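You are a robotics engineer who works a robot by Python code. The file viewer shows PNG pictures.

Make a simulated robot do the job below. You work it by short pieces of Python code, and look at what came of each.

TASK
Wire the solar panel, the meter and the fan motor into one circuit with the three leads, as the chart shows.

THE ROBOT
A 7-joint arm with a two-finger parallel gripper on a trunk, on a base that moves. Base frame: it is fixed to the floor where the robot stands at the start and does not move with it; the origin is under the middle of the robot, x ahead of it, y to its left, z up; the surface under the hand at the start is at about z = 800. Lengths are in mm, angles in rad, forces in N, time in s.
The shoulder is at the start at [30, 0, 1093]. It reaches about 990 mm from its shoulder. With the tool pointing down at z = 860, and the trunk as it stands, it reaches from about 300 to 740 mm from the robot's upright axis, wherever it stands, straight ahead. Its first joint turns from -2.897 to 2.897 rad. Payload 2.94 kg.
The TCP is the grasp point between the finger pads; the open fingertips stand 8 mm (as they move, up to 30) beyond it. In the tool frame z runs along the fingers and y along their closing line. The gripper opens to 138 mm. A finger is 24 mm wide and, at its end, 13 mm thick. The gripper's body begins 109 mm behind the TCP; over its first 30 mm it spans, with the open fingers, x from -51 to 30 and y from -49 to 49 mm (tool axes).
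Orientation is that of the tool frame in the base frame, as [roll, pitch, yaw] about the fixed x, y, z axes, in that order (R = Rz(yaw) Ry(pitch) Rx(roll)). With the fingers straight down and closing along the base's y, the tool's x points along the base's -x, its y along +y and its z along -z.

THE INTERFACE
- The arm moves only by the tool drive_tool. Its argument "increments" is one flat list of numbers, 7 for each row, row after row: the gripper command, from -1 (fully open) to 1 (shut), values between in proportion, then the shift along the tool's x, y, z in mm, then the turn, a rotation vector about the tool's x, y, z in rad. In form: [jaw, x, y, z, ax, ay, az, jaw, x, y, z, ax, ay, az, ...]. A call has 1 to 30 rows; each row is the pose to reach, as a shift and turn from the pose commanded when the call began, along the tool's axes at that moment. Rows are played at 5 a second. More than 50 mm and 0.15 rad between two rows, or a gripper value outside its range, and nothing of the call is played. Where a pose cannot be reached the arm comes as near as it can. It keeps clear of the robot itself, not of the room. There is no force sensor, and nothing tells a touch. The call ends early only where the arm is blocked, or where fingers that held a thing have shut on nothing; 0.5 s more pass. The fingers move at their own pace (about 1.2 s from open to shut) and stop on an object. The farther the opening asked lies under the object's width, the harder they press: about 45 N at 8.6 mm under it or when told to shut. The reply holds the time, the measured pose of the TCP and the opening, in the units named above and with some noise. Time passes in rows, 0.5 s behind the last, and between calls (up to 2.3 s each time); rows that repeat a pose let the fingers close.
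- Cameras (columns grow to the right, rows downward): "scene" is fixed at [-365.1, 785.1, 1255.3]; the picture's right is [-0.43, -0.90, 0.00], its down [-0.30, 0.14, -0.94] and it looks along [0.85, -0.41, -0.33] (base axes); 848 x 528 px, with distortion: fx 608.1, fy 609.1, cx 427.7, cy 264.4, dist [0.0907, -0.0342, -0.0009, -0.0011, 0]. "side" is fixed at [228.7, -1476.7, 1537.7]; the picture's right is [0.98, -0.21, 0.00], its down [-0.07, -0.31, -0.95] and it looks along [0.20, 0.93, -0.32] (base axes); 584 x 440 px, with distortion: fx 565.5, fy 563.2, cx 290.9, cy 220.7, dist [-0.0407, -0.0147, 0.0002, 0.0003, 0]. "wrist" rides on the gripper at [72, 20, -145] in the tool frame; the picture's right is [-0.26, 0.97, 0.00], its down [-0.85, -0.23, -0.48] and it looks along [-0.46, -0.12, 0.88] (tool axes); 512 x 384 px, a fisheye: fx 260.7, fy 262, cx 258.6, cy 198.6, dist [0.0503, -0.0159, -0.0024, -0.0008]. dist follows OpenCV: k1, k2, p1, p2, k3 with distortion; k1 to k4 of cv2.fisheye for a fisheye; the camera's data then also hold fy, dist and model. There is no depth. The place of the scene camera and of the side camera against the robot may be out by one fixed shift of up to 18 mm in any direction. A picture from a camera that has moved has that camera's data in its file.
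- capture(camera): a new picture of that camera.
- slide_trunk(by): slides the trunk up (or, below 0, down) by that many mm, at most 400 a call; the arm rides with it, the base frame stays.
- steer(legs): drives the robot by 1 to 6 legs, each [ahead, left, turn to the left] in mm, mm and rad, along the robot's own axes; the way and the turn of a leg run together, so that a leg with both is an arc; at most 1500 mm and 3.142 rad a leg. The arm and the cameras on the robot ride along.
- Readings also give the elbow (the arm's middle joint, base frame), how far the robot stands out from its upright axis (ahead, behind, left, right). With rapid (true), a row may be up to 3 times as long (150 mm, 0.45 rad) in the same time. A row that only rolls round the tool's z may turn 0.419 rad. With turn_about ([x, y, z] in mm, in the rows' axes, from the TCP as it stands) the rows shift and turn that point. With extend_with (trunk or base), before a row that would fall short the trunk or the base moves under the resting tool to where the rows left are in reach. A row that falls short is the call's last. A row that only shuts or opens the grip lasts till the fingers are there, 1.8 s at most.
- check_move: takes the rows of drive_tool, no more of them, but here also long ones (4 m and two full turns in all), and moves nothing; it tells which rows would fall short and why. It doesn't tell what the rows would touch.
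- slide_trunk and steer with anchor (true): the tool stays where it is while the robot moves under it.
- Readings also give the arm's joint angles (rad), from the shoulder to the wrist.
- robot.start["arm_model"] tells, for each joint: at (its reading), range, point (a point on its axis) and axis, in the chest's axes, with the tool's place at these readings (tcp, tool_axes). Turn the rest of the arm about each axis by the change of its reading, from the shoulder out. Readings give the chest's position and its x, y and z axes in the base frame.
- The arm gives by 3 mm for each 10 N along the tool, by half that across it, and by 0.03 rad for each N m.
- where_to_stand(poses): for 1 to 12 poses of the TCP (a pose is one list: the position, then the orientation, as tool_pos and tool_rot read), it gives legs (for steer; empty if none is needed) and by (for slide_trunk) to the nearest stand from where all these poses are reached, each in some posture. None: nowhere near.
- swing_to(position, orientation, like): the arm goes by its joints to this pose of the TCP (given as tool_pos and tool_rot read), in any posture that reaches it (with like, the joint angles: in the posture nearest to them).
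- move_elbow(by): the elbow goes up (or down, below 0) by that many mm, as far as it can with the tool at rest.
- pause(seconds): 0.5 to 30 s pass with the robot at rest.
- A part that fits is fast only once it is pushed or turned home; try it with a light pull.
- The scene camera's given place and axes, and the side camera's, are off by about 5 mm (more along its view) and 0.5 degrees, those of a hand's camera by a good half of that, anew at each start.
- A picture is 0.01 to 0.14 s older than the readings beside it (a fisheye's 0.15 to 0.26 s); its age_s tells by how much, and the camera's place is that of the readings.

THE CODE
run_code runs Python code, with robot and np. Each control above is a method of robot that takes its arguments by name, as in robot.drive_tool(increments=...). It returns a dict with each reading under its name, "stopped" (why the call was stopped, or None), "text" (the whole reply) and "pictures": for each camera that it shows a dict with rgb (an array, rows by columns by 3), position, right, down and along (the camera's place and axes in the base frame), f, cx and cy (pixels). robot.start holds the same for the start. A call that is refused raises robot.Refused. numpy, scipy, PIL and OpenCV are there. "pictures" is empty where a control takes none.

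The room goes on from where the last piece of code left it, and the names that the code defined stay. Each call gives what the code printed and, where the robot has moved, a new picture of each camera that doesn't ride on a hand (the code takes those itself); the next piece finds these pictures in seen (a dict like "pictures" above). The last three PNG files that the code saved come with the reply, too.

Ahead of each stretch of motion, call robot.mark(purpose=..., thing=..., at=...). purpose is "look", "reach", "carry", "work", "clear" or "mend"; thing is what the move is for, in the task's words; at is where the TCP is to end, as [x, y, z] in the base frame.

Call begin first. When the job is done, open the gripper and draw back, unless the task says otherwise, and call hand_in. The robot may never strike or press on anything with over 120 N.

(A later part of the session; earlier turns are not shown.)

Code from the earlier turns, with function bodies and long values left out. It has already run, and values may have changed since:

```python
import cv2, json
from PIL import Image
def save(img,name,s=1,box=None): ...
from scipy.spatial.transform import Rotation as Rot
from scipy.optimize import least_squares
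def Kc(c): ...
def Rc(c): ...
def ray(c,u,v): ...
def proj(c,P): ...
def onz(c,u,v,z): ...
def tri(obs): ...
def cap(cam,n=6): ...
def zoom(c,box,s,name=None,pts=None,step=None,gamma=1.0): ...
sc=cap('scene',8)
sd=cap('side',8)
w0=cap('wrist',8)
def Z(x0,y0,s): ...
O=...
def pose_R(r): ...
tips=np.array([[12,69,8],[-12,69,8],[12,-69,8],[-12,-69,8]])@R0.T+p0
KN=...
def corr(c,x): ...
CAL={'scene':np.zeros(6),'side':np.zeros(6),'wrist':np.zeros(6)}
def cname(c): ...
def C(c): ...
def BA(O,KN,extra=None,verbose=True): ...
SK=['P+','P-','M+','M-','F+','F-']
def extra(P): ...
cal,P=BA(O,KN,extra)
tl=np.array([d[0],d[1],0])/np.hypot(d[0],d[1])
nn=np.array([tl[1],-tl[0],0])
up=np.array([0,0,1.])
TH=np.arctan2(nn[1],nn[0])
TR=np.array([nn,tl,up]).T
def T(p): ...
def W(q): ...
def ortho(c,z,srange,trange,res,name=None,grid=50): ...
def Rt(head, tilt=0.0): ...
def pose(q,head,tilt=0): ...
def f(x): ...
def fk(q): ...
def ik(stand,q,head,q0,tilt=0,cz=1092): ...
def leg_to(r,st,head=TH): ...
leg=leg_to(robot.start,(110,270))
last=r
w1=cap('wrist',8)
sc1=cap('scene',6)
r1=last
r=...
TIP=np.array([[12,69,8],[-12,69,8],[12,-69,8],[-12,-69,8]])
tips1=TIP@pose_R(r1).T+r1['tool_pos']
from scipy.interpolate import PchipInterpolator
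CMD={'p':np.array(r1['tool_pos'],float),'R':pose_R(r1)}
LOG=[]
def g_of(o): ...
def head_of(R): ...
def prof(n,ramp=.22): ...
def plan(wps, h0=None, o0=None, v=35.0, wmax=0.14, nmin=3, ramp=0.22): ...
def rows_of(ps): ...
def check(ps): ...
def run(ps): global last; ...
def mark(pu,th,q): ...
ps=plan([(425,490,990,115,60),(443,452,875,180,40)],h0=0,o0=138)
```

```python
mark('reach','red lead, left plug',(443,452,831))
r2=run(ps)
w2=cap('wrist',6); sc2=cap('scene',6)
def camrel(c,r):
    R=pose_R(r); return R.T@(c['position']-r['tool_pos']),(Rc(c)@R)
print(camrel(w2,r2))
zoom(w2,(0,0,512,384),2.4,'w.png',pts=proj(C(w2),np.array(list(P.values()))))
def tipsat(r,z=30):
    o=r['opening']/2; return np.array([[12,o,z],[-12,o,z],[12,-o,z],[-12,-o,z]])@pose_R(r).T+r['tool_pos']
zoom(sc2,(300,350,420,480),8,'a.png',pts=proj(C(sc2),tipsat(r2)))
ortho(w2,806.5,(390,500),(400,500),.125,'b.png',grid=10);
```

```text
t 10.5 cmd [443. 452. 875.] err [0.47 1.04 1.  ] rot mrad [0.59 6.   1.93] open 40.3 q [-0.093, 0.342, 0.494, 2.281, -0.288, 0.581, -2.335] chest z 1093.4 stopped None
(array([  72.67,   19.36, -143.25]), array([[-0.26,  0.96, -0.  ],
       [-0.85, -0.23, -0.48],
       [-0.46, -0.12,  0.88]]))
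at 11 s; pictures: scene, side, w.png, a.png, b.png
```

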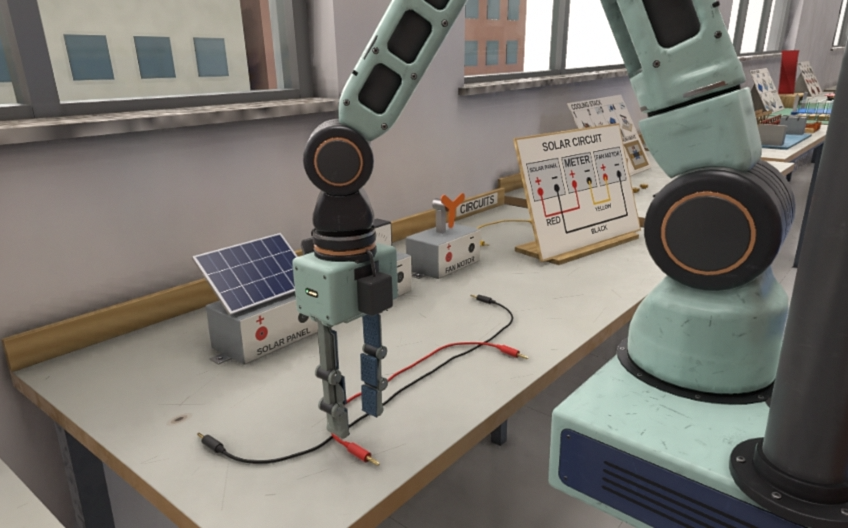

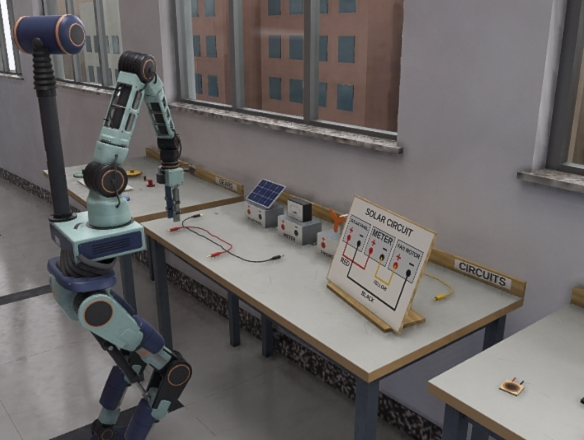

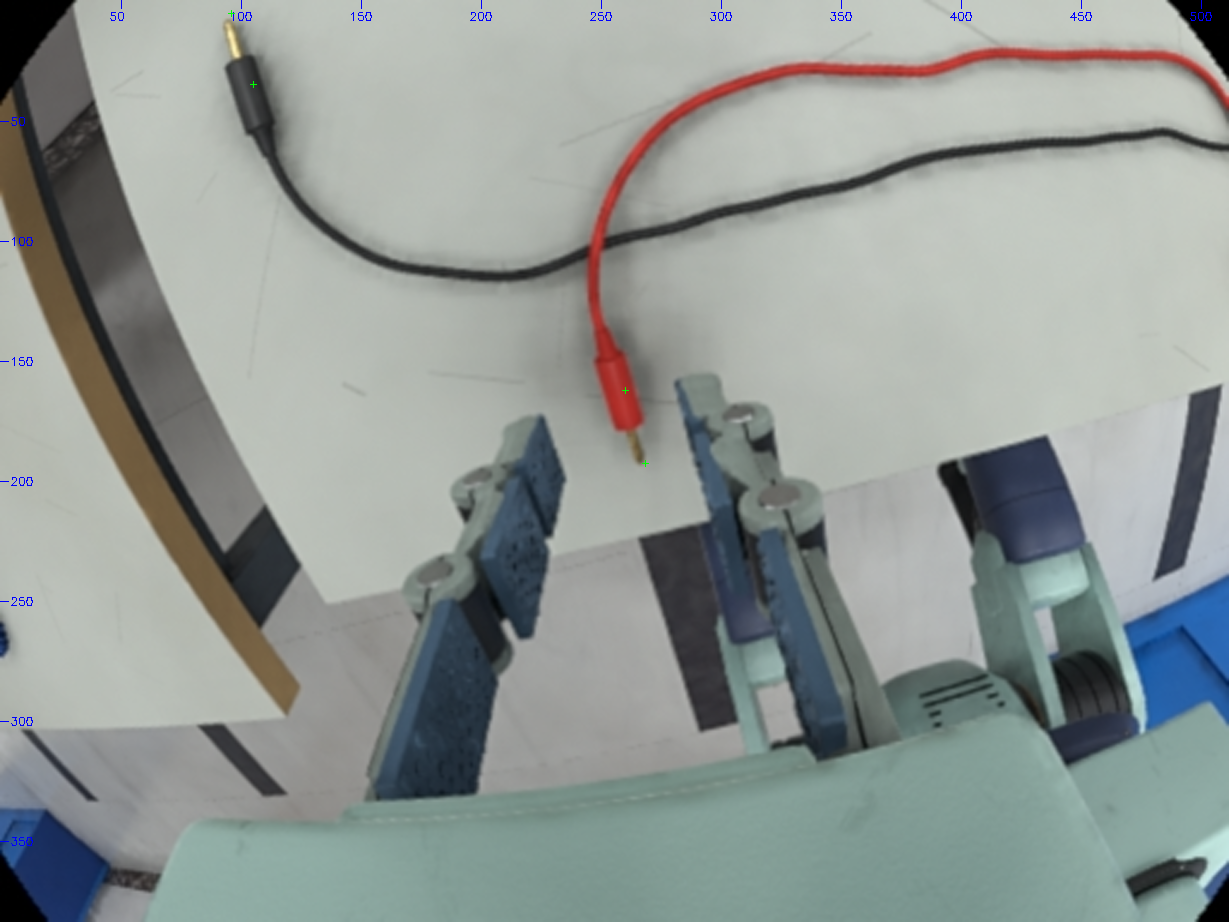

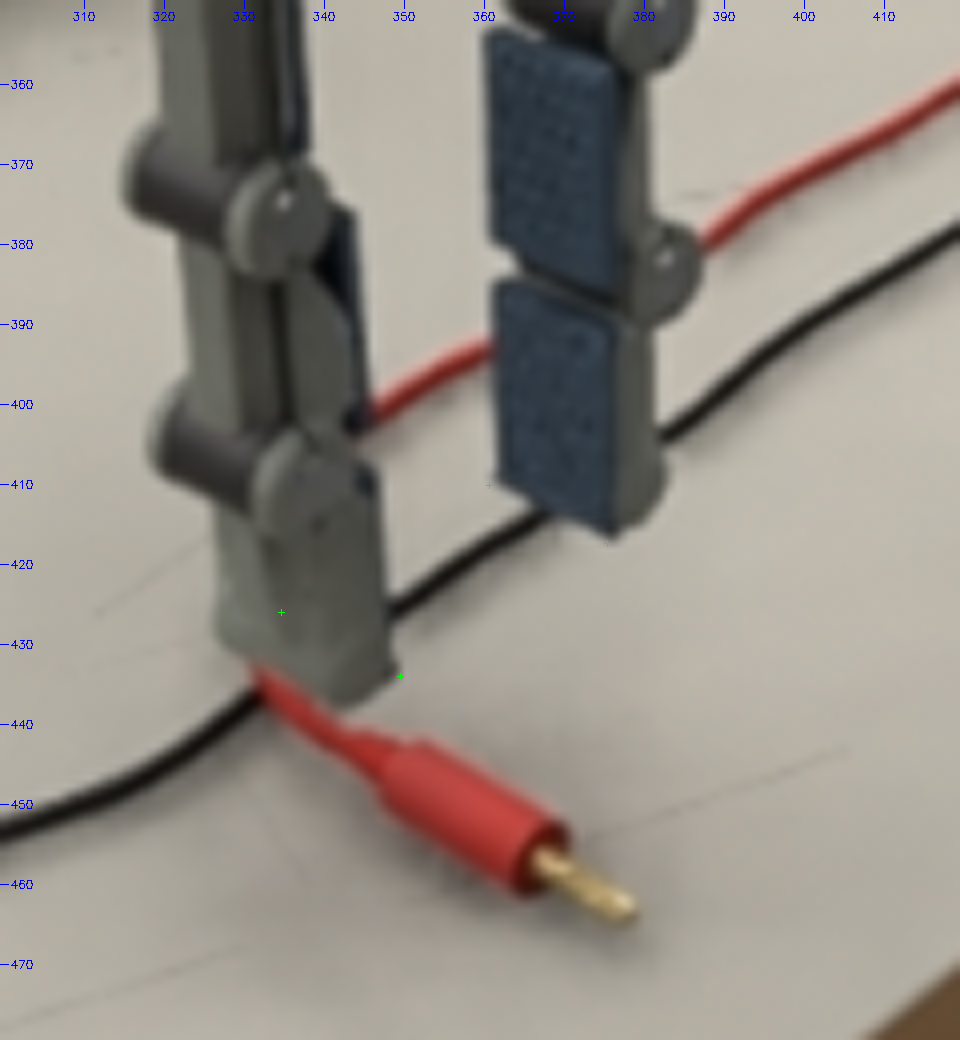

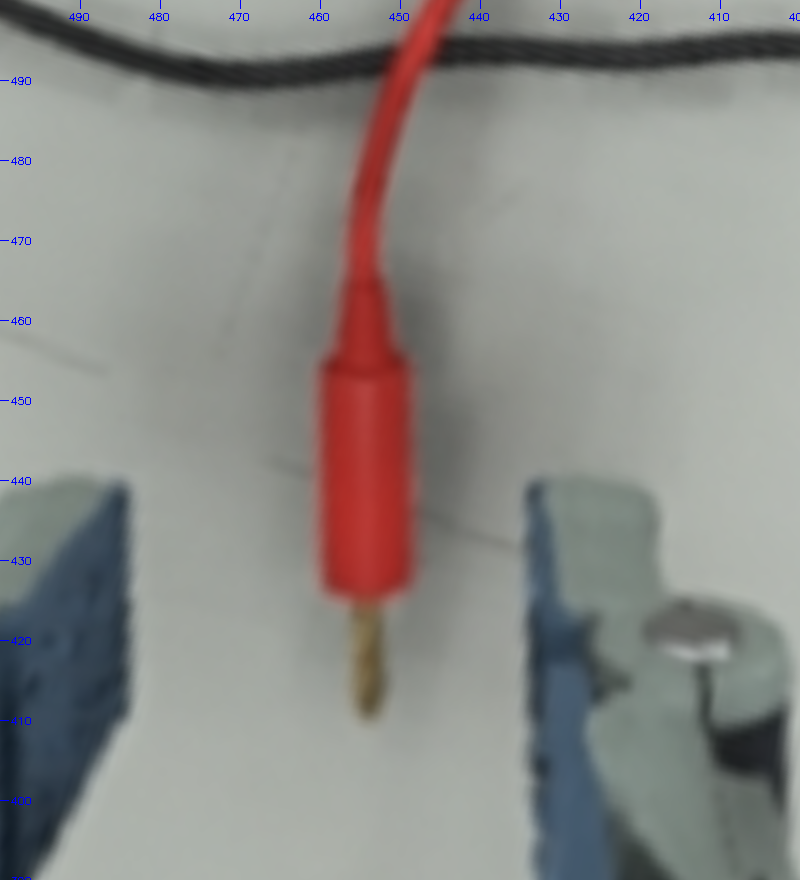

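```python
from scipy import ndimage as ndi
def tiles(items,name,half=14,s=10,cols=4,gamma=1.):
    ims=[]
    for lab,c,uv in items:
        x0,y0=int(round(uv[0]))-half,int(round(uv[1]))-half
        img=np.pad(c['rgb'],((60,60),(60,60),(0,0)))[y0+60:y0+60+2*half,x0+60:x0+60+2*half]
        im=cv2.resize(img,None,fx=s,fy=s,interpolation=cv2.INTER_CUBIC)
        if gamma!=1: im=(255*(im/255.)**gamma).astype(np.uint8)
        cv2.drawMarker(im,(int((uv[0]-x0+.5)*s),int((uv[1]-y0+.5)*s)),(0,255,0),cv2.MARKER_CROSS,7,1)
        cv2.putText(im,f'{lab} {x0},{y0}',(3,12),0,.4,(0,0,255),1); ims.append(im)
    while len(ims)%cols: ims.append(ims[0]*0)
    Image.fromarray(np.vstack([np.hstack(ims[i:i+cols]) for i in range(0,len(ims),cols)])).save(name)
def face(c,k,half=16,res=.25,s0=None):
    q=T(P[k]); 
    if s0 is not None: q[0]=s0
    g=np.arange(-half,half+1e-6,res); Zz,Tt=np.meshgrid(q[2]-g,q[1]-g,indexing='ij')
    Q=np.stack([np.full_like(Zz,q[0]),Tt,Zz],-1); uv=proj(C(c),Q.reshape(-1,3)@TR.T).reshape(len(g),len(g),2).astype(np.float32)
    return cv2.remap(c['rgb'],uv[...,0],uv[...,1],cv2.INTER_CUBIC),Q
def sock(c,k):
    im,Q=face(c,k); G=im[...,1].astype(float); n=G.shape[0]; yy,xx=np.mgrid[:n,:n]; rr=np.hypot(yy-n//2,xx-n//2)*.25
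    bg=np.median(G[(rr>14)&(rr<16)]); fg=np.median(G[(rr>5)&(rr<8)])
    m=ndi.binary_fill_holes(G<(bg+fg)/2); m=ndi.binary_opening(m,iterations=6); L,_=ndi.label(m); m=L==L[n//2,n//2]
    q=Q[m].mean(0); return proj(C(c),W(q)),q,2*np.sqrt(m.sum()/np.pi)*.25
for c,n,ks in [(sc,'sc',SK),(sd,'sd',SK[:5]),(w0,'w0',SK[2:]),(w1,'w1',['P+','P-','F+','F-'])]:
    for k in ks:
        uv,q,dm=sock(c,k); print(n,k,uv,q,round(dm,1))
        O[k]=[o for o in O[k] if o[0] is not c]+[(c,*uv)]
it=[(k+n,c,proj(C(c),P[k])) for n,c,ks in [(' w1',w1,['RLt','RRt','BLt','BRt','stain']),(' w2',w2,['RLt','BLt']),(' sc',sc,['RLt','BLt','RRt','BRt','stain'])] for k in ks]
it+=[('tip',w2,proj(C(w2),p)) for p in tipsat(r2)]
tiles(it,'a.png')
```

```text
sc P+ [261.19 333.04] [730.92 373.9  838.93] 21.6
sc P- [303.22 315.9 ] [731.14 293.86 838.77] 21.8
sc M+ [369.48 288.88] [730.68 144.31 838.92] 21.5
sc M- [399.53 276.63] [730.99  64.04 838.68] 21.4
sc F+ [448.38 256.56] [731.18 -86.2  838.75] 21.1
sc F- [471.14 247.31] [ 730.92 -165.79  838.77] 21.3
sd P+ [248.43 211.26] [730.92 373.46 839.34] 20.8
sd P- [259.67 216.38] [731.14 293.75 838.92] 20.8
sd M+ [282.46 226.56] [730.68 143.37 839.41] 21.2
sd M- [295.67 232.55] [730.99  63.89 838.99] 21.8
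sd F+ [322.82 244.68] [731.18 -86.23 839.06] 21.2
w0 M+ [340.28 262.44] [730.68 143.85 839.53] 21.2
w0 M- [311.94 278.93] [730.99  63.74 838.96] 21.7
w0 F+ [263.53 304.91] [731.18 -86.88 838.39] 20.8
w0 F- [240.84 316.2 ] [ 730.92 -167.07  838.53] 21.1
w1 P+ [207.6  292.95] [730.92 373.79 839.11] 21.0
w1 P- [179.91 296.54] [731.14 293.83 838.84] 21.3
w1 F+ [ 81.41 304.34] [731.18 -86.05 838.39] 20.8
w1 F- [ 66.83 304.82] [ 730.92 -165.22  838.79] 20.7
at 11 s; pictures: a.png
```

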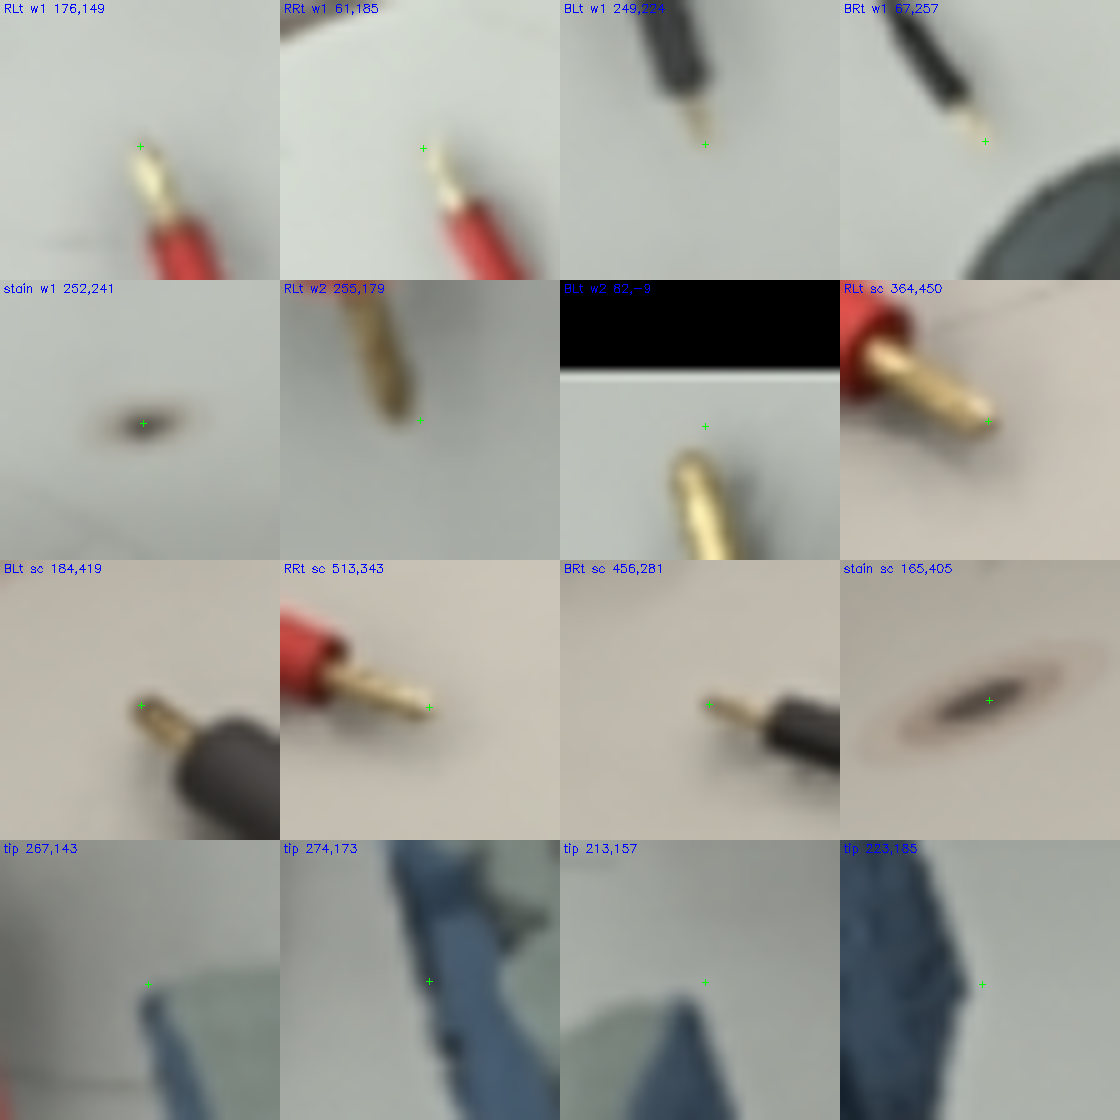

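```python
from scipy.sparse import lil_matrix
STOPS=[]   # (wrist pic, readings)
def addstop(c,r): c['stop']=len(STOPS); STOPS.append((c,r))
for c,r in [(w0,robot.start),(w1,r1),(w2,r2)]: addstop(c,r)
def orth(R): U,_,Vt=np.linalg.svd(R); return U@Vt
def given_mount():
    ms=[camrel(c,r) for c,r in STOPS]; return np.mean([m[0] for m in ms],0),orth(np.mean([m[1] for m in ms],0))
def tool_meas(i,MG=None):
    c,r=STOPS[i]; mp,mR=MG or given_mount(); Ra=pose_R(r); Rb=orth(Rc(c)).T@mR
    R=orth(Ra+Rb); return (np.array(r['tool_pos'])+c['position']-Rb@mp)/2,R
M0=given_mount(); DS={}
def tool_at(i,ds=None,tm=None):
    p,R=tm or tool_meas(i); d=DS.get(i,np.zeros(6)) if ds is None else ds
    return p+d[:3],Rot.from_rotvec(d[3:]).as_matrix()@R
def wcam(p,R,x=None):
    d=dict(w0); d['position']=p+R@M0[0]; d['right'],d['down'],d['along']=M0[1]@R.T
    return corr(d,CAL['wrist'] if x is None else x)
def C(c):
    if cname(c)!='wrist': return corr(c,CAL[cname(c)])
    d=wcam(*tool_at(c['stop'])); d['rgb']=c['rgb']; return d
def body_center(c,ctr,dirv,L=28,r=6,col='red'):
    # 2-D shift of the body's outline that best fits the picture
    cc=C(c); e1=np.cross(dirv,up); e1/=np.linalg.norm(e1); e2=np.cross(dirv,e1); an=np.linspace(0,2*np.pi,40)[:,None]
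    ring=lambda x,rr: ctr+dirv*x+rr*(np.cos(an)*e1+np.sin(an)*e2)
    parts=[proj(cc,np.r_[ring(L/2,r),ring(-L/2,r)]),proj(cc,np.r_[ring(-L/2,3.8),ring(-L/2-10,2.6)])]
    pin=proj(cc,np.r_[ring(L/2,3),ring(L/2+18,3)]); cab=proj(cc,np.r_[ring(-L/2-9,5),ring(-L/2-25,7)])
    x0,y0=np.floor(np.vstack(parts).min(0)-5).astype(int); x1,y1=np.ceil(np.vstack(parts).max(0)+6).astype(int)
    G=c['rgb'][y0:y1,x0:x1].astype(float); G={'red':G[...,1],'black':G[...,1],'yellow':G[...,2]}[col]
    def rend(pl):
        m=np.zeros(((y1-y0)*8,(x1-x0)*8),np.uint8)
        for p_ in pl: cv2.fillConvexPoly(m,cv2.convexHull((((p_-(x0,y0)+.5)*8-.5)*16).astype(np.int32)),255,8,4)
        return m/255.
    m=ndi.gaussian_filter(rend(parts),6); ex=rend([pin,cab]); yy,xx=np.mgrid[:y1-y0,:x1-x0]
    samp=lambda M,d: ndi.map_coordinates(M,[(yy-d[1]+.5)*8-.5,(xx-d[0]+.5)*8-.5],order=1)
    d=np.zeros(2)
    for it in range(2):
        wt=(samp(ndi.gaussian_filter(m,14),d)>.02)&(samp(ex,d)<.5)
        def f(d):
            A=np.c_[samp(m,d)[wt],np.ones(wt.sum())]; return A@np.linalg.lstsq(A,G[wt],rcond=None)[0]-G[wt]
        s=least_squares(f,d+.01,diff_step=None); d=s.x
    return proj(cc,ctr)+d,d,np.sqrt(np.mean(s.fun**2))
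for k,dv,col,cs in [('RLc',-nn,'red',[sc,sd,w0,w1,w2]),('RRc',-nn,'red',[sc,sd,w0,w1]),('BLc',nn,'black',[sc,sd,w0,w1,w2]),('BRc',nn,'black',[sc,sd,w0,w1])]:
    O[k]=[]
    for c in cs:
        uv,d,e=body_center(c,P[k],dv,col=col); O[k].append((c,*uv)); print(k,cname(c),d,round(e,1))
for L in (26,27,28,29,30): print(L,[round(body_center(w2,P['RLc'],-nn,L,r_)[2],1) for r_ in (5.5,5.75,6,6.25,6.5)],[round(body_center(sc,P['RLc'],-nn,L,r_)[2],1) for r_ in (5.5,5.75,6,6.25,6.5)])
O['RLt']=[(sc,377.7,463.8),(w1,189.8,163.7),(w2,266.1,191.2)]; O['BLt']=[(sc,198.2,433.5),(w2,94.5,9.2)]
for k in ['RRt','BRt']: O.pop(k,None)
O['stain']=[(sc,178.9,418.5),O['stain'][1],O['stain'][2],(w1,265.8,255.0)]
# known tool points: (pic,u,v,stop,point in tool)
def tp(o,z): return np.array([[12,o/2,z],[-12,o/2,z],[12,-o/2,z],[-12,-o/2,z]])
t2=tp(40.2,30); a4=Z(90,0,4); a5=Z(300,350,8)
KT=[(c,u,v,0,TIP[[np.allclose(p,t_) for t_ in tips].index(True)]) for c,u,v,p in KN]
KT+=[(sc1,*a4(397,1035),1,TIP[0]),(sc1,*a4(1063,854),1,TIP[2]),(sc1,*a4(978,836),1,TIP[3]),
 (w2,280.0,157.8,2,t2[0]),(w2,225.3,171.6,2,t2[2]),(w2,235.2,199.0,2,t2[3]),
 (sc2,*a5(495,481),2,t2[0]),(sc2,*a5(612,541),2,t2[1]),(sc2,*a5(398,674),2,t2[3])]
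def BA2(verbose=True):
    global P
    keys=list(O); ns=len(STOPS); MG=given_mount(); tms=[tool_meas(i,MG) for i in range(ns)]
    P0=np.array([tri([(C(o[0]),o[1],o[2]) for o in O[k]])[0] for k in keys])
    def unpack(x): return {'scene':x[:6],'side':x[6:12],'wrist':x[12:18]},x[18:21],x[21:21+6*ns].reshape(ns,6),dict(zip(keys,x[21+6*ns:].reshape(-1,3)))
    def f(x):
        cal,sh,ds,P=unpack(x); tl_=[tool_at(i,ds[i],tms[i]) for i in range(ns)]
        cams={'scene':corr(sc,cal['scene']),'side':corr(sd,cal['side'])}
        for i in range(ns): cams[i]=wcam(*tl_[i],cal['wrist'])
        grp={}
        for k in keys:
            for o in O[k]: grp.setdefault(o[0].get('stop',cname(o[0])),[]).append((*P[k],o[1],o[2],.2 if k in SK else .45))
        for c,u,v,i,p in KT: grp.setdefault(c.get('stop',cname(c)),[]).append((*(tl_[i][0]+tl_[i][1]@p),u,v,.6))
        r=[]
        for g,v in grp.items():
            v=np.array(v); r+=list(((proj(cams[g],v[:,:3]).reshape(-1,2)-v[:,3:5])/v[:,5:]).ravel())
        for n in ['scene','side']: r+=list((cal[n][:3]-sh)/5)+list(cal[n][3:]/.008)
        r+=list(sh/10)+list(cal['wrist'][:3]/2.5)+list(cal['wrist'][3:]/.005)+list((ds[:,:3]/.3).ravel())+list((ds[:,3:]/.0008).ravel())
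        r+=extra(P); z=np.array([P[k][2] for k in ['RLc','RRc','BLc','BRc']]); r+=list((z-z.mean())/.3)
        return np.array(r)
    x0=np.r_[CAL['scene'],CAL['side'],CAL['wrist'],(CAL['scene'][:3]+CAL['side'][:3])/2,np.ravel([DS.get(i,np.zeros(6)) for i in range(ns)]),P0.ravel()]
    s=least_squares(f,x0,x_scale='jac',loss='soft_l1',f_scale=2,max_nfev=15)
    cal,sh,ds,Pn=unpack(s.x); CAL.update(cal); DS.update(dict(enumerate(ds))); P.update(Pn)
    print('cost',s.cost,len(s.fun))
    for n in cal: print(n,cal[n][:3],cal[n][3:]*1000)
    for k in keys:
        if k in SK or (verbose and k[0] in 'RBYs'): print(k,T(P[k]),[round(float(np.linalg.norm(proj(C(o[0]),P[k])-o[1:3])),1) for o in O[k]])
    print('last stop',T(tool_at(ns-1)[0]),ds[-1,:3],ds[-1,3:]*1000)
BA2()
```

```text
RLc scene [-0.12  1.85] 20.1
RLc side [0.11 0.47] 9.1
RLc wrist [-0.6   0.37] 11.0
RLc wrist [ 0.35 -0.43] 7.5
RLc wrist [-1.97 -1.01] 10.9
RRc scene [-0.35  1.21] 18.3
RRc side [0.33 0.5 ] 10.3
RRc wrist [ 0.36 -0.09] 7.1
RRc wrist [ 1.13 -0.34] 12.0
BLc scene [0.67 1.87] 20.6
BLc side [-0.13  0.37] 12.0
BLc wrist [-0.9  -0.23] 10.5
BLc wrist [-0.3  -1.03] 8.2
BLc wrist [-0.02  4.85] 18.3
BRc scene [0.25 0.9 ] 16.1
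BRc side [0.06 0.63] 10.1
BRc wrist [-0.5  -0.47] 8.8
BRc wrist [ 0.19 -0.92] 11.1
26 [np.float64(10.4), np.float64(10.3), np.float64(10.7), np.float64(11.8), np.float64(13.0)] [np.float64(22.3), np.float64(21.1), np.float64(20.1), np.float64(19.0), np.float64(18.1)]
27 [np.float64(10.2), np.float64(10.2), np.float64(10.7), np.float64(11.8), np.float64(12.9)] [np.float64(22.1), np.float64(21.3), np.float64(20.3), np.float64(19.1), np.float64(18.3)]
28 [np.float64(10.2), np.float64(10.3), np.float64(10.9), np.float64(11.9), np.float64(13.0)] [np.float64(22.9), np.float64(21.1), np.float64(20.1), np.float64(19.2), np.float64(18.2)]
29 [np.float64(10.5), np.float64(10.5), np.float64(11.1), np.float64(12.1), np.float64(13.2)] [np.float64(22.3), np.float64(21.3), np.float64(20.3), np.float64(19.1), np.float64(18.4)]
30 [np.float64(10.9), np.float64(10.9), np.float64(11.5), np.float64(12.4), np.float64(13.5)] [np.float64(23.0), np.float64(21.9), np.float64(20.5), np.float64(19.9), np.float64(18.2)]
cost 27.897542342074313 258
scene [  4.69  -9.97 -11.47] [ 2.86  4.16 -7.15]
side [-0.73 -3.9  -3.17] [ 4.54  2.82 -3.98]
wrist [ 0.81 -2.29 -3.3 ] [ 1.4  -1.21  4.47]
P+ [730.41 374.87 839.57] [0.0, 0.1, 0.1]
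P- [730.55 295.02 839.52] [0.0, 0.0, 0.1]
M+ [730.75 145.21 839.52] [0.0, 0.1, 0.0]
M- [730.8   65.3  839.49] [0.0, 0.0, 0.0]
F+ [731.05 -84.8  839.48] [0.1, 0.1, 0.1, 0.1]
F- [ 731.1  -164.72  839.46] [0.1, 0.2, 0.1]
BLt [616.74 548.3  807.43] [0.1, 0.1]
RLt [410.79 452.71 804.67] [0.2, 0.3, 0.3]
BLc [586.78 548.24 804.97] [0.1, 0.2, 0.7, 0.4, 0.5]
BRc [589.73 -11.7  804.89] [0.1, 0.0, 0.1, 0.2]
RLc [441.39 452.87 804.82] [0.3, 0.3, 0.1, 0.1, 0.3]
RRc [441.1  134.37 804.92] [0.2, 0.1, 0.0, 0.3]
stain [674.87 541.01 800.26] [0.2, 0.1, 0.2, 0.2]
last stop [443.38 453.05 875.91] [ 0.11 -0.38  0.12] [-0.22 -0.01 -0.27]
at 11 s; pictures: none, as the robot has not moved
```

```python
import inspect
def colmap(G,col):
    G=G.astype(float)
    if col=='red': return np.clip((G[...,0]-G[...,1]-8)/70,0,1)
    if col=='yellow': return np.clip((G[...,0]-G[...,2]-18)/70,0,1)
    return np.clip((140-G[...,1])/60,0,1)
def body_c(c,ctr,dv,col,L=28,r=6):
    c2=dict(c); c2['rgb']=np.repeat((colmap(c['rgb'],col)*100)[...,None],3,2); return body_center(c2,ctr,dv,L,r,col)
for L in (26,27,28,29,30): print(L,np.array([body_c(w2,P['RLc'],-nn,'red',L,r_)[2] for r_ in (5.5,5.75,6,6.25,6.5)]),np.array([body_c(sc,P['RLc'],-nn,'red',L,r_)[2] for r_ in (5.5,5.75,6,6.25,6.5)]))
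for k,dv,col,cs in [('RLc',-nn,'red',[sc,sd,w0,w1,w2]),('RRc',-nn,'red',[sc,sd,w0,w1]),('BLc',nn,'black',[sc,sd,w0,w1,w2]),('BRc',nn,'black',[sc,sd,w0,w1])]:
    O[k]=[]
    for c in cs:
        uv,d,e=body_c(c,P[k],dv,col); O[k].append((c,*uv))
BA2()
def plug_lines(ctr,dv,L=28,r=6,pl=18):
    e1=np.cross(dv,up); e1/=np.linalg.norm(e1); e2=np.cross(dv,e1); an=np.linspace(0,2*np.pi,40)[:,None]
    ring=lambda x,rr: ctr+dv*x+rr*(np.cos(an)*e1+np.sin(an)*e2)
    return [np.r_[ring(L/2,r),ring(-L/2,r)],np.r_[ring(L/2,2),ring(L/2+pl-2,2),ring(L/2+pl,1)],np.r_[ring(-L/2,3.8),ring(-L/2-10,2.6)]]
def over(c,center,half,s,hulls=(),polys=(),name=None,gamma=1.):
    cc=C(c); u,v=proj(cc,center); x0,y0=max(0,int(u)-half),max(0,int(v)-half)
    im=zoom(np.pad(c['rgb'],((0,200),(0,200),(0,0))),(x0,y0,x0+2*half,y0+2*half),s,gamma=gamma)
    for h in hulls: cv2.polylines(im,[cv2.convexHull(((proj(cc,h)-(x0,y0)+.5)*s).astype(np.int32))],True,(0,255,0),1)
    for h in polys: cv2.polylines(im,[((proj(cc,h)-(x0,y0)+.5)*s).astype(np.int32)],True,(0,255,255),1)
    if name: Image.fromarray(im).save(name)
    return im
def grid(ims,name,cols=2):
    ims=list(ims)
    while len(ims)%cols: ims.append(ims[0]*0)
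    Image.fromarray(np.vstack([np.hstack(ims[i:i+cols]) for i in range(0,len(ims),cols)])).save(name)
grid([over(c,P[k],35,8,plug_lines(P[k],dv)) for k,dv in [('RLc',-nn),('BLc',nn)] for c in (sc,w2)],'a.png')
fs=[cv2.resize(face(sc,k,50,.25)[0],None,fx=1.4,fy=1.4) for k in ['P+','P-','M+','M-']]
for im in fs:
    for dz in (-30,30,35,40,45): y=int(280+dz*5.6); cv2.line(im,(200,y),(230,y),(0,255,0),1); cv2.putText(im,str(dz),(175,y+4),0,.35,(0,255,0))
grid(fs,'b.png')
```

```text
26 [12.29  9.3   7.16  7.13  9.03] [13.05 10.41  8.23  7.13  7.42]
27 [11.25  8.13  5.89  6.17  8.59] [12.77 10.48  8.28  7.21  7.67]
28 [10.81  7.76  5.75  6.5   9.05] [12.72 10.53  8.62  7.85  8.58]
29 [10.95  8.21  6.79  7.61 10.06] [12.92 10.69  9.2   8.97  9.65]
30 [11.75  9.27  8.32  9.28 11.5 ] [13.44 11.29 10.19  9.88 10.73]
cost 33.36003696321863 258
scene [  4.54 -10.   -11.88] [ 2.16  4.14 -7.74]
side [-1.19 -2.82 -4.14] [ 3.96  2.78 -3.2 ]
wrist [ 0.72 -2.34 -3.45] [ 1.59 -1.42  4.82]
P+ [729.93 375.07 840.2 ] [0.0, 0.1, 0.1]
P- [730.09 295.27 840.16] [0.0, 0.0, 0.1]
M+ [730.31 145.49 840.16] [0.0, 0.1, 0.1]
M- [730.36  65.64 840.13] [0.0, 0.0, 0.0]
F+ [730.65 -84.35 840.12] [0.1, 0.1, 0.1, 0.1]
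F- [ 730.7  -164.23  840.1 ] [0.0, 0.1, 0.2]
BLt [616.7  548.3  807.87] [0.2, 0.2]
RLt [410.91 452.72 804.75] [0.2, 0.4, 0.4]
BLc [586.24 548.04 806.53] [1.0, 0.3, 0.7, 0.1, 0.2]
BRc [588.64 -10.58 806.72] [0.3, 0.4, 0.2, 0.3]
RLc [442.08 453.04 807.14] [0.5, 0.4, 0.0, 0.4, 0.3]
RRc [442.42 134.13 806.97] [0.5, 0.4, 0.3, 0.1]
stain [674.54 541.04 800.79] [0.2, 0.2, 0.2, 0.2]
last stop [443.5  453.11 875.92] [ 0.19 -0.27  0.13] [-0.11 -0.07  0.02]
at 11 s; pictures: a.png, b.png
```

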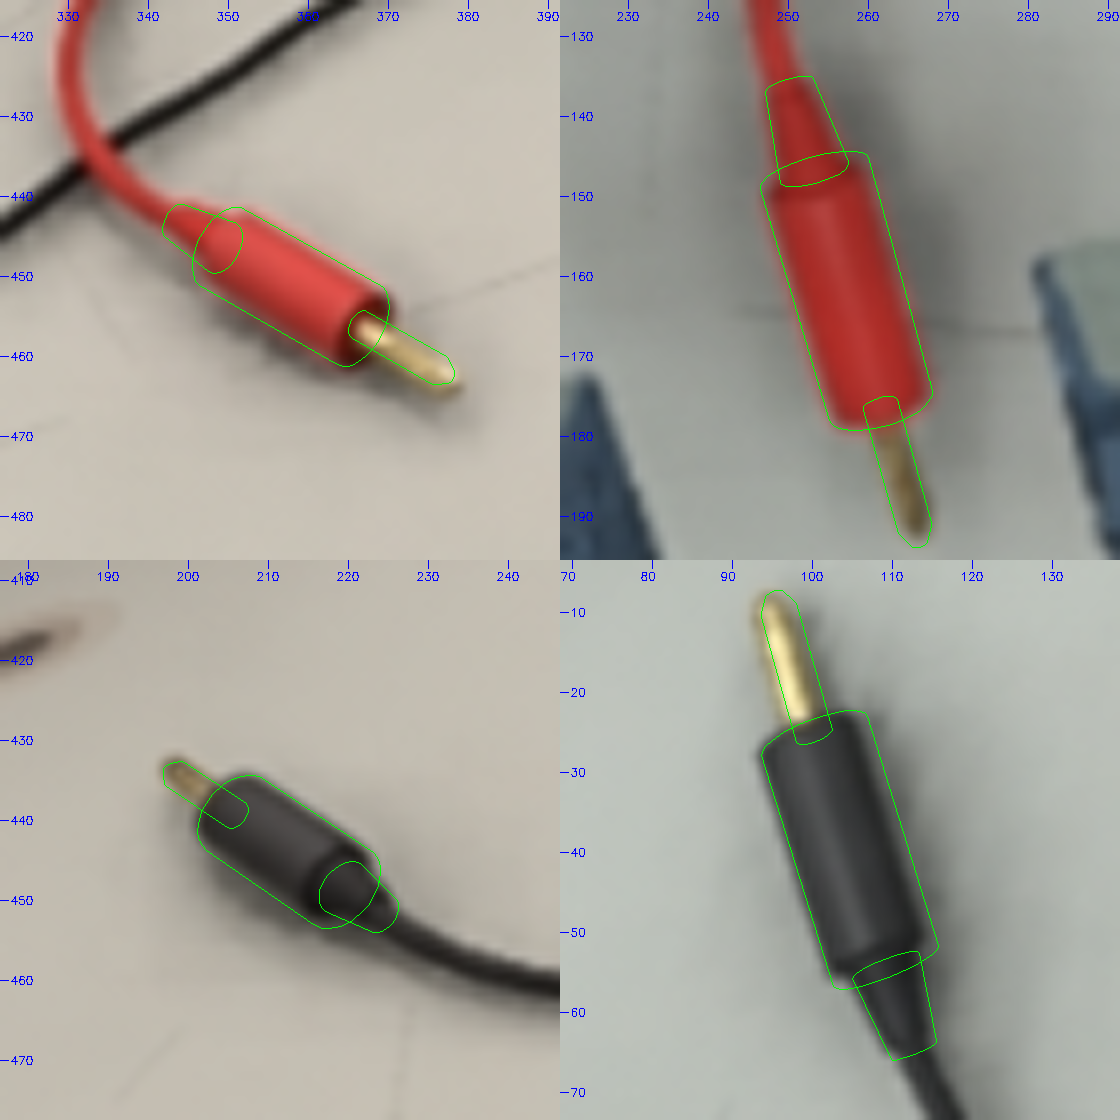

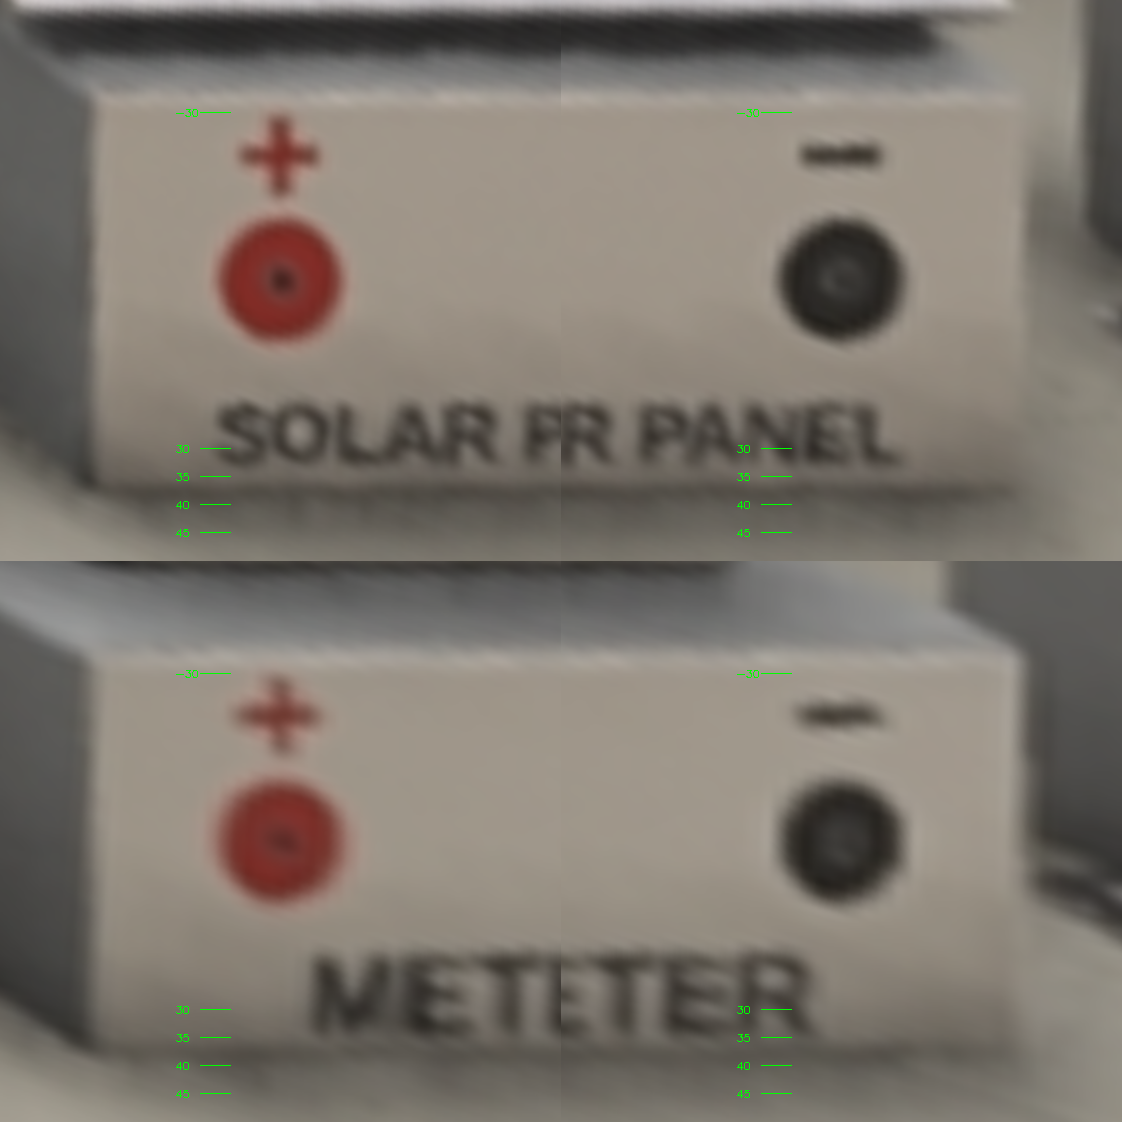

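```python
def grip(o,n=1): return [(CMD['p'].copy(),CMD['R'].copy(),g_of(o))]*n
def then_grip(ps,o,hold=1): return ps+[ps[-1]]*hold+[(ps[-1][0],ps[-1][1],g_of(o))]
def look(r,n=6):
    w_=cap('wrist',n); addstop(w_,r); s_=cap('scene',n); print('tool',T(tool_at(w_['stop'])[0]),'head',head_of(tool_at(w_['stop'])[1])); return w_,s_
def pads(i,o,z):
    p,R=tool_at(i); return [np.array([[12,y,z],[-12,y,z],[-12,y,z-28],[12,y,z-28]])@R.T+p for y in (o/2,-o/2)]
r3=run(then_grip(plan([(445.5,452,831.3,180,30)],h0=180,o0=40,v=14),0))
w3,sc3=look(r3)
grid([over(c,P['RLc'],35,9,plug_lines(P['RLc'],-nn),pads(3,r3['opening'],28.7)) for c in (sc3,w3)]+[over(c,P['RLc'],35,9) for c in (sc3,w3)],'a.png')
zoom(w3,(0,0,512,384),2,'w.png');
```

```text
t 12.5 cmd [445.5 452.  831.3] err [ 0.67  0.46 -0.3 ] rot mrad [-4.59  0.   -0.07] open 11.7 q [-0.169, 0.456, 0.408, 2.29, -0.403, 0.463, -2.236] chest z 1093.4 stopped None
tool [446.21 453.02 831.22] head 179.9756627236835
at 13 s; pictures: scene, side, a.png, w.png
```

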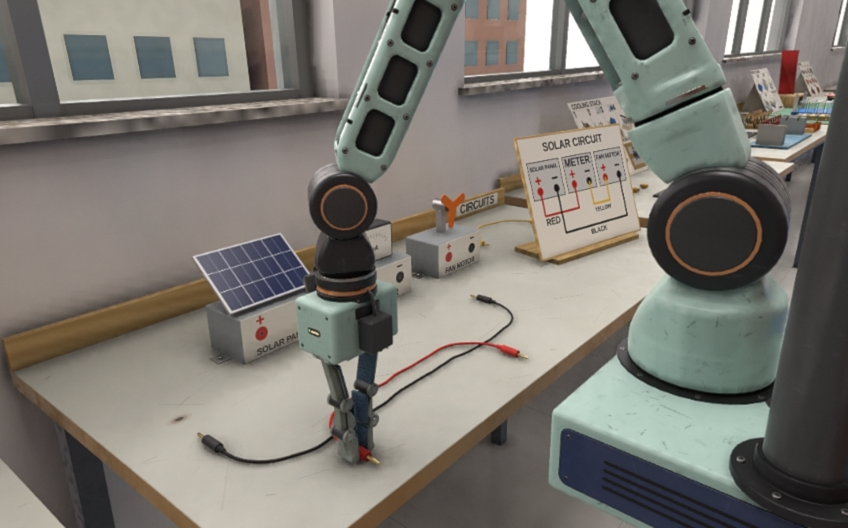

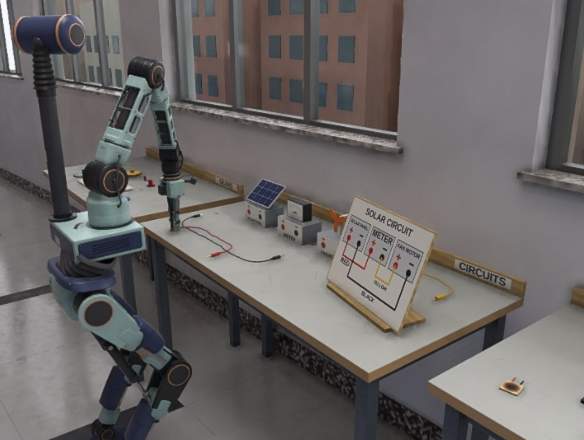

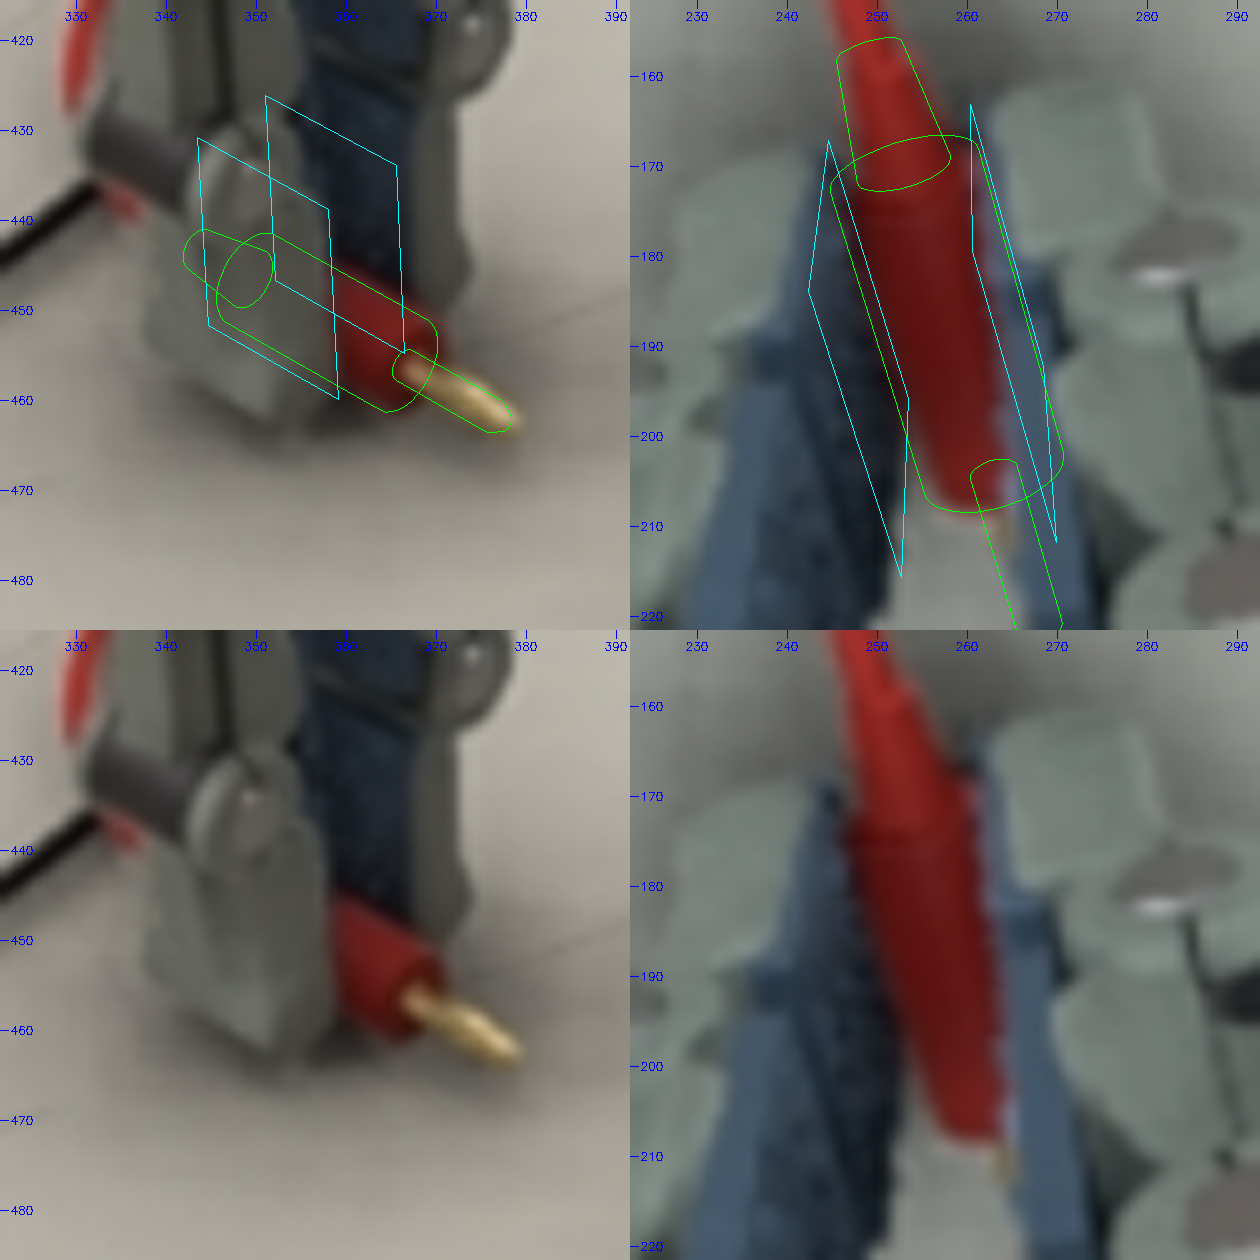

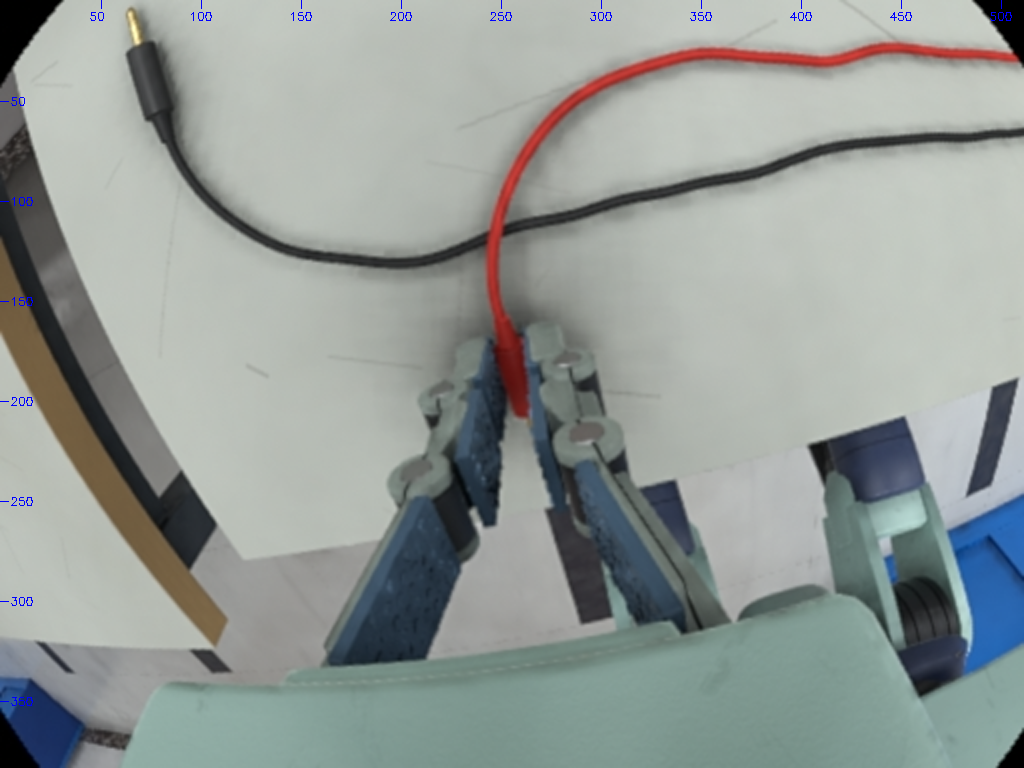

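```python
ps=plan([(450,451,865,171,0),(565,420,900,85,0),(640,374,863.3,0,0)],h0=180)
check(ps)
mark('carry','red lead to solar panel +',(712,375,864))
r4=run(ps); w4,sc4=look(r4)
INH={'x':-4.4,'z':24.2}
def held(i): 
    p,R=tool_at(i); return p+R@[INH['x'],0,INH['z']],-R[:,0]
def circ(k,r=11): 
    an=np.linspace(0,2*np.pi,40)[:,None]; return P[k]+r*(np.cos(an)*tl+np.sin(an)*up)
def show_ins(w_,s_,k,half=50,s=6):
    i=w_['stop']; c_,d_=held(i); mid=(c_+P[k])/2; print('tip',T(c_+d_*32),'socket',T(P[k]))
    grid([over(c,mid,half,s,plug_lines(c_,d_),[circ(k),circ(k,2)]) for c in (s_,w_)]+[over(c,mid,half,s) for c in (s_,w_)],'a.png')
show_ins(w4,sc4,'P+',62,5); zoom(w4,(0,0,512,384),2,'w.png');
```

```text
29 every row is in reach
t 18.6 cmd [640.  374.  863.3] err [0.4  0.58 0.6 ] rot mrad [-2.59 -2.   -1.48] open 11.7 q [-0.393, 0.649, -0.251, 1.733, 0.211, 0.784, 0.044] chest z 1092.9 stopped None
tool [640.77 374.93 863.82] head -0.11888741660626127
tip [677.18 374.81 839.64] socket [729.93 375.07 840.2 ]
at 19 s; pictures: scene, side, a.png, w.png
```

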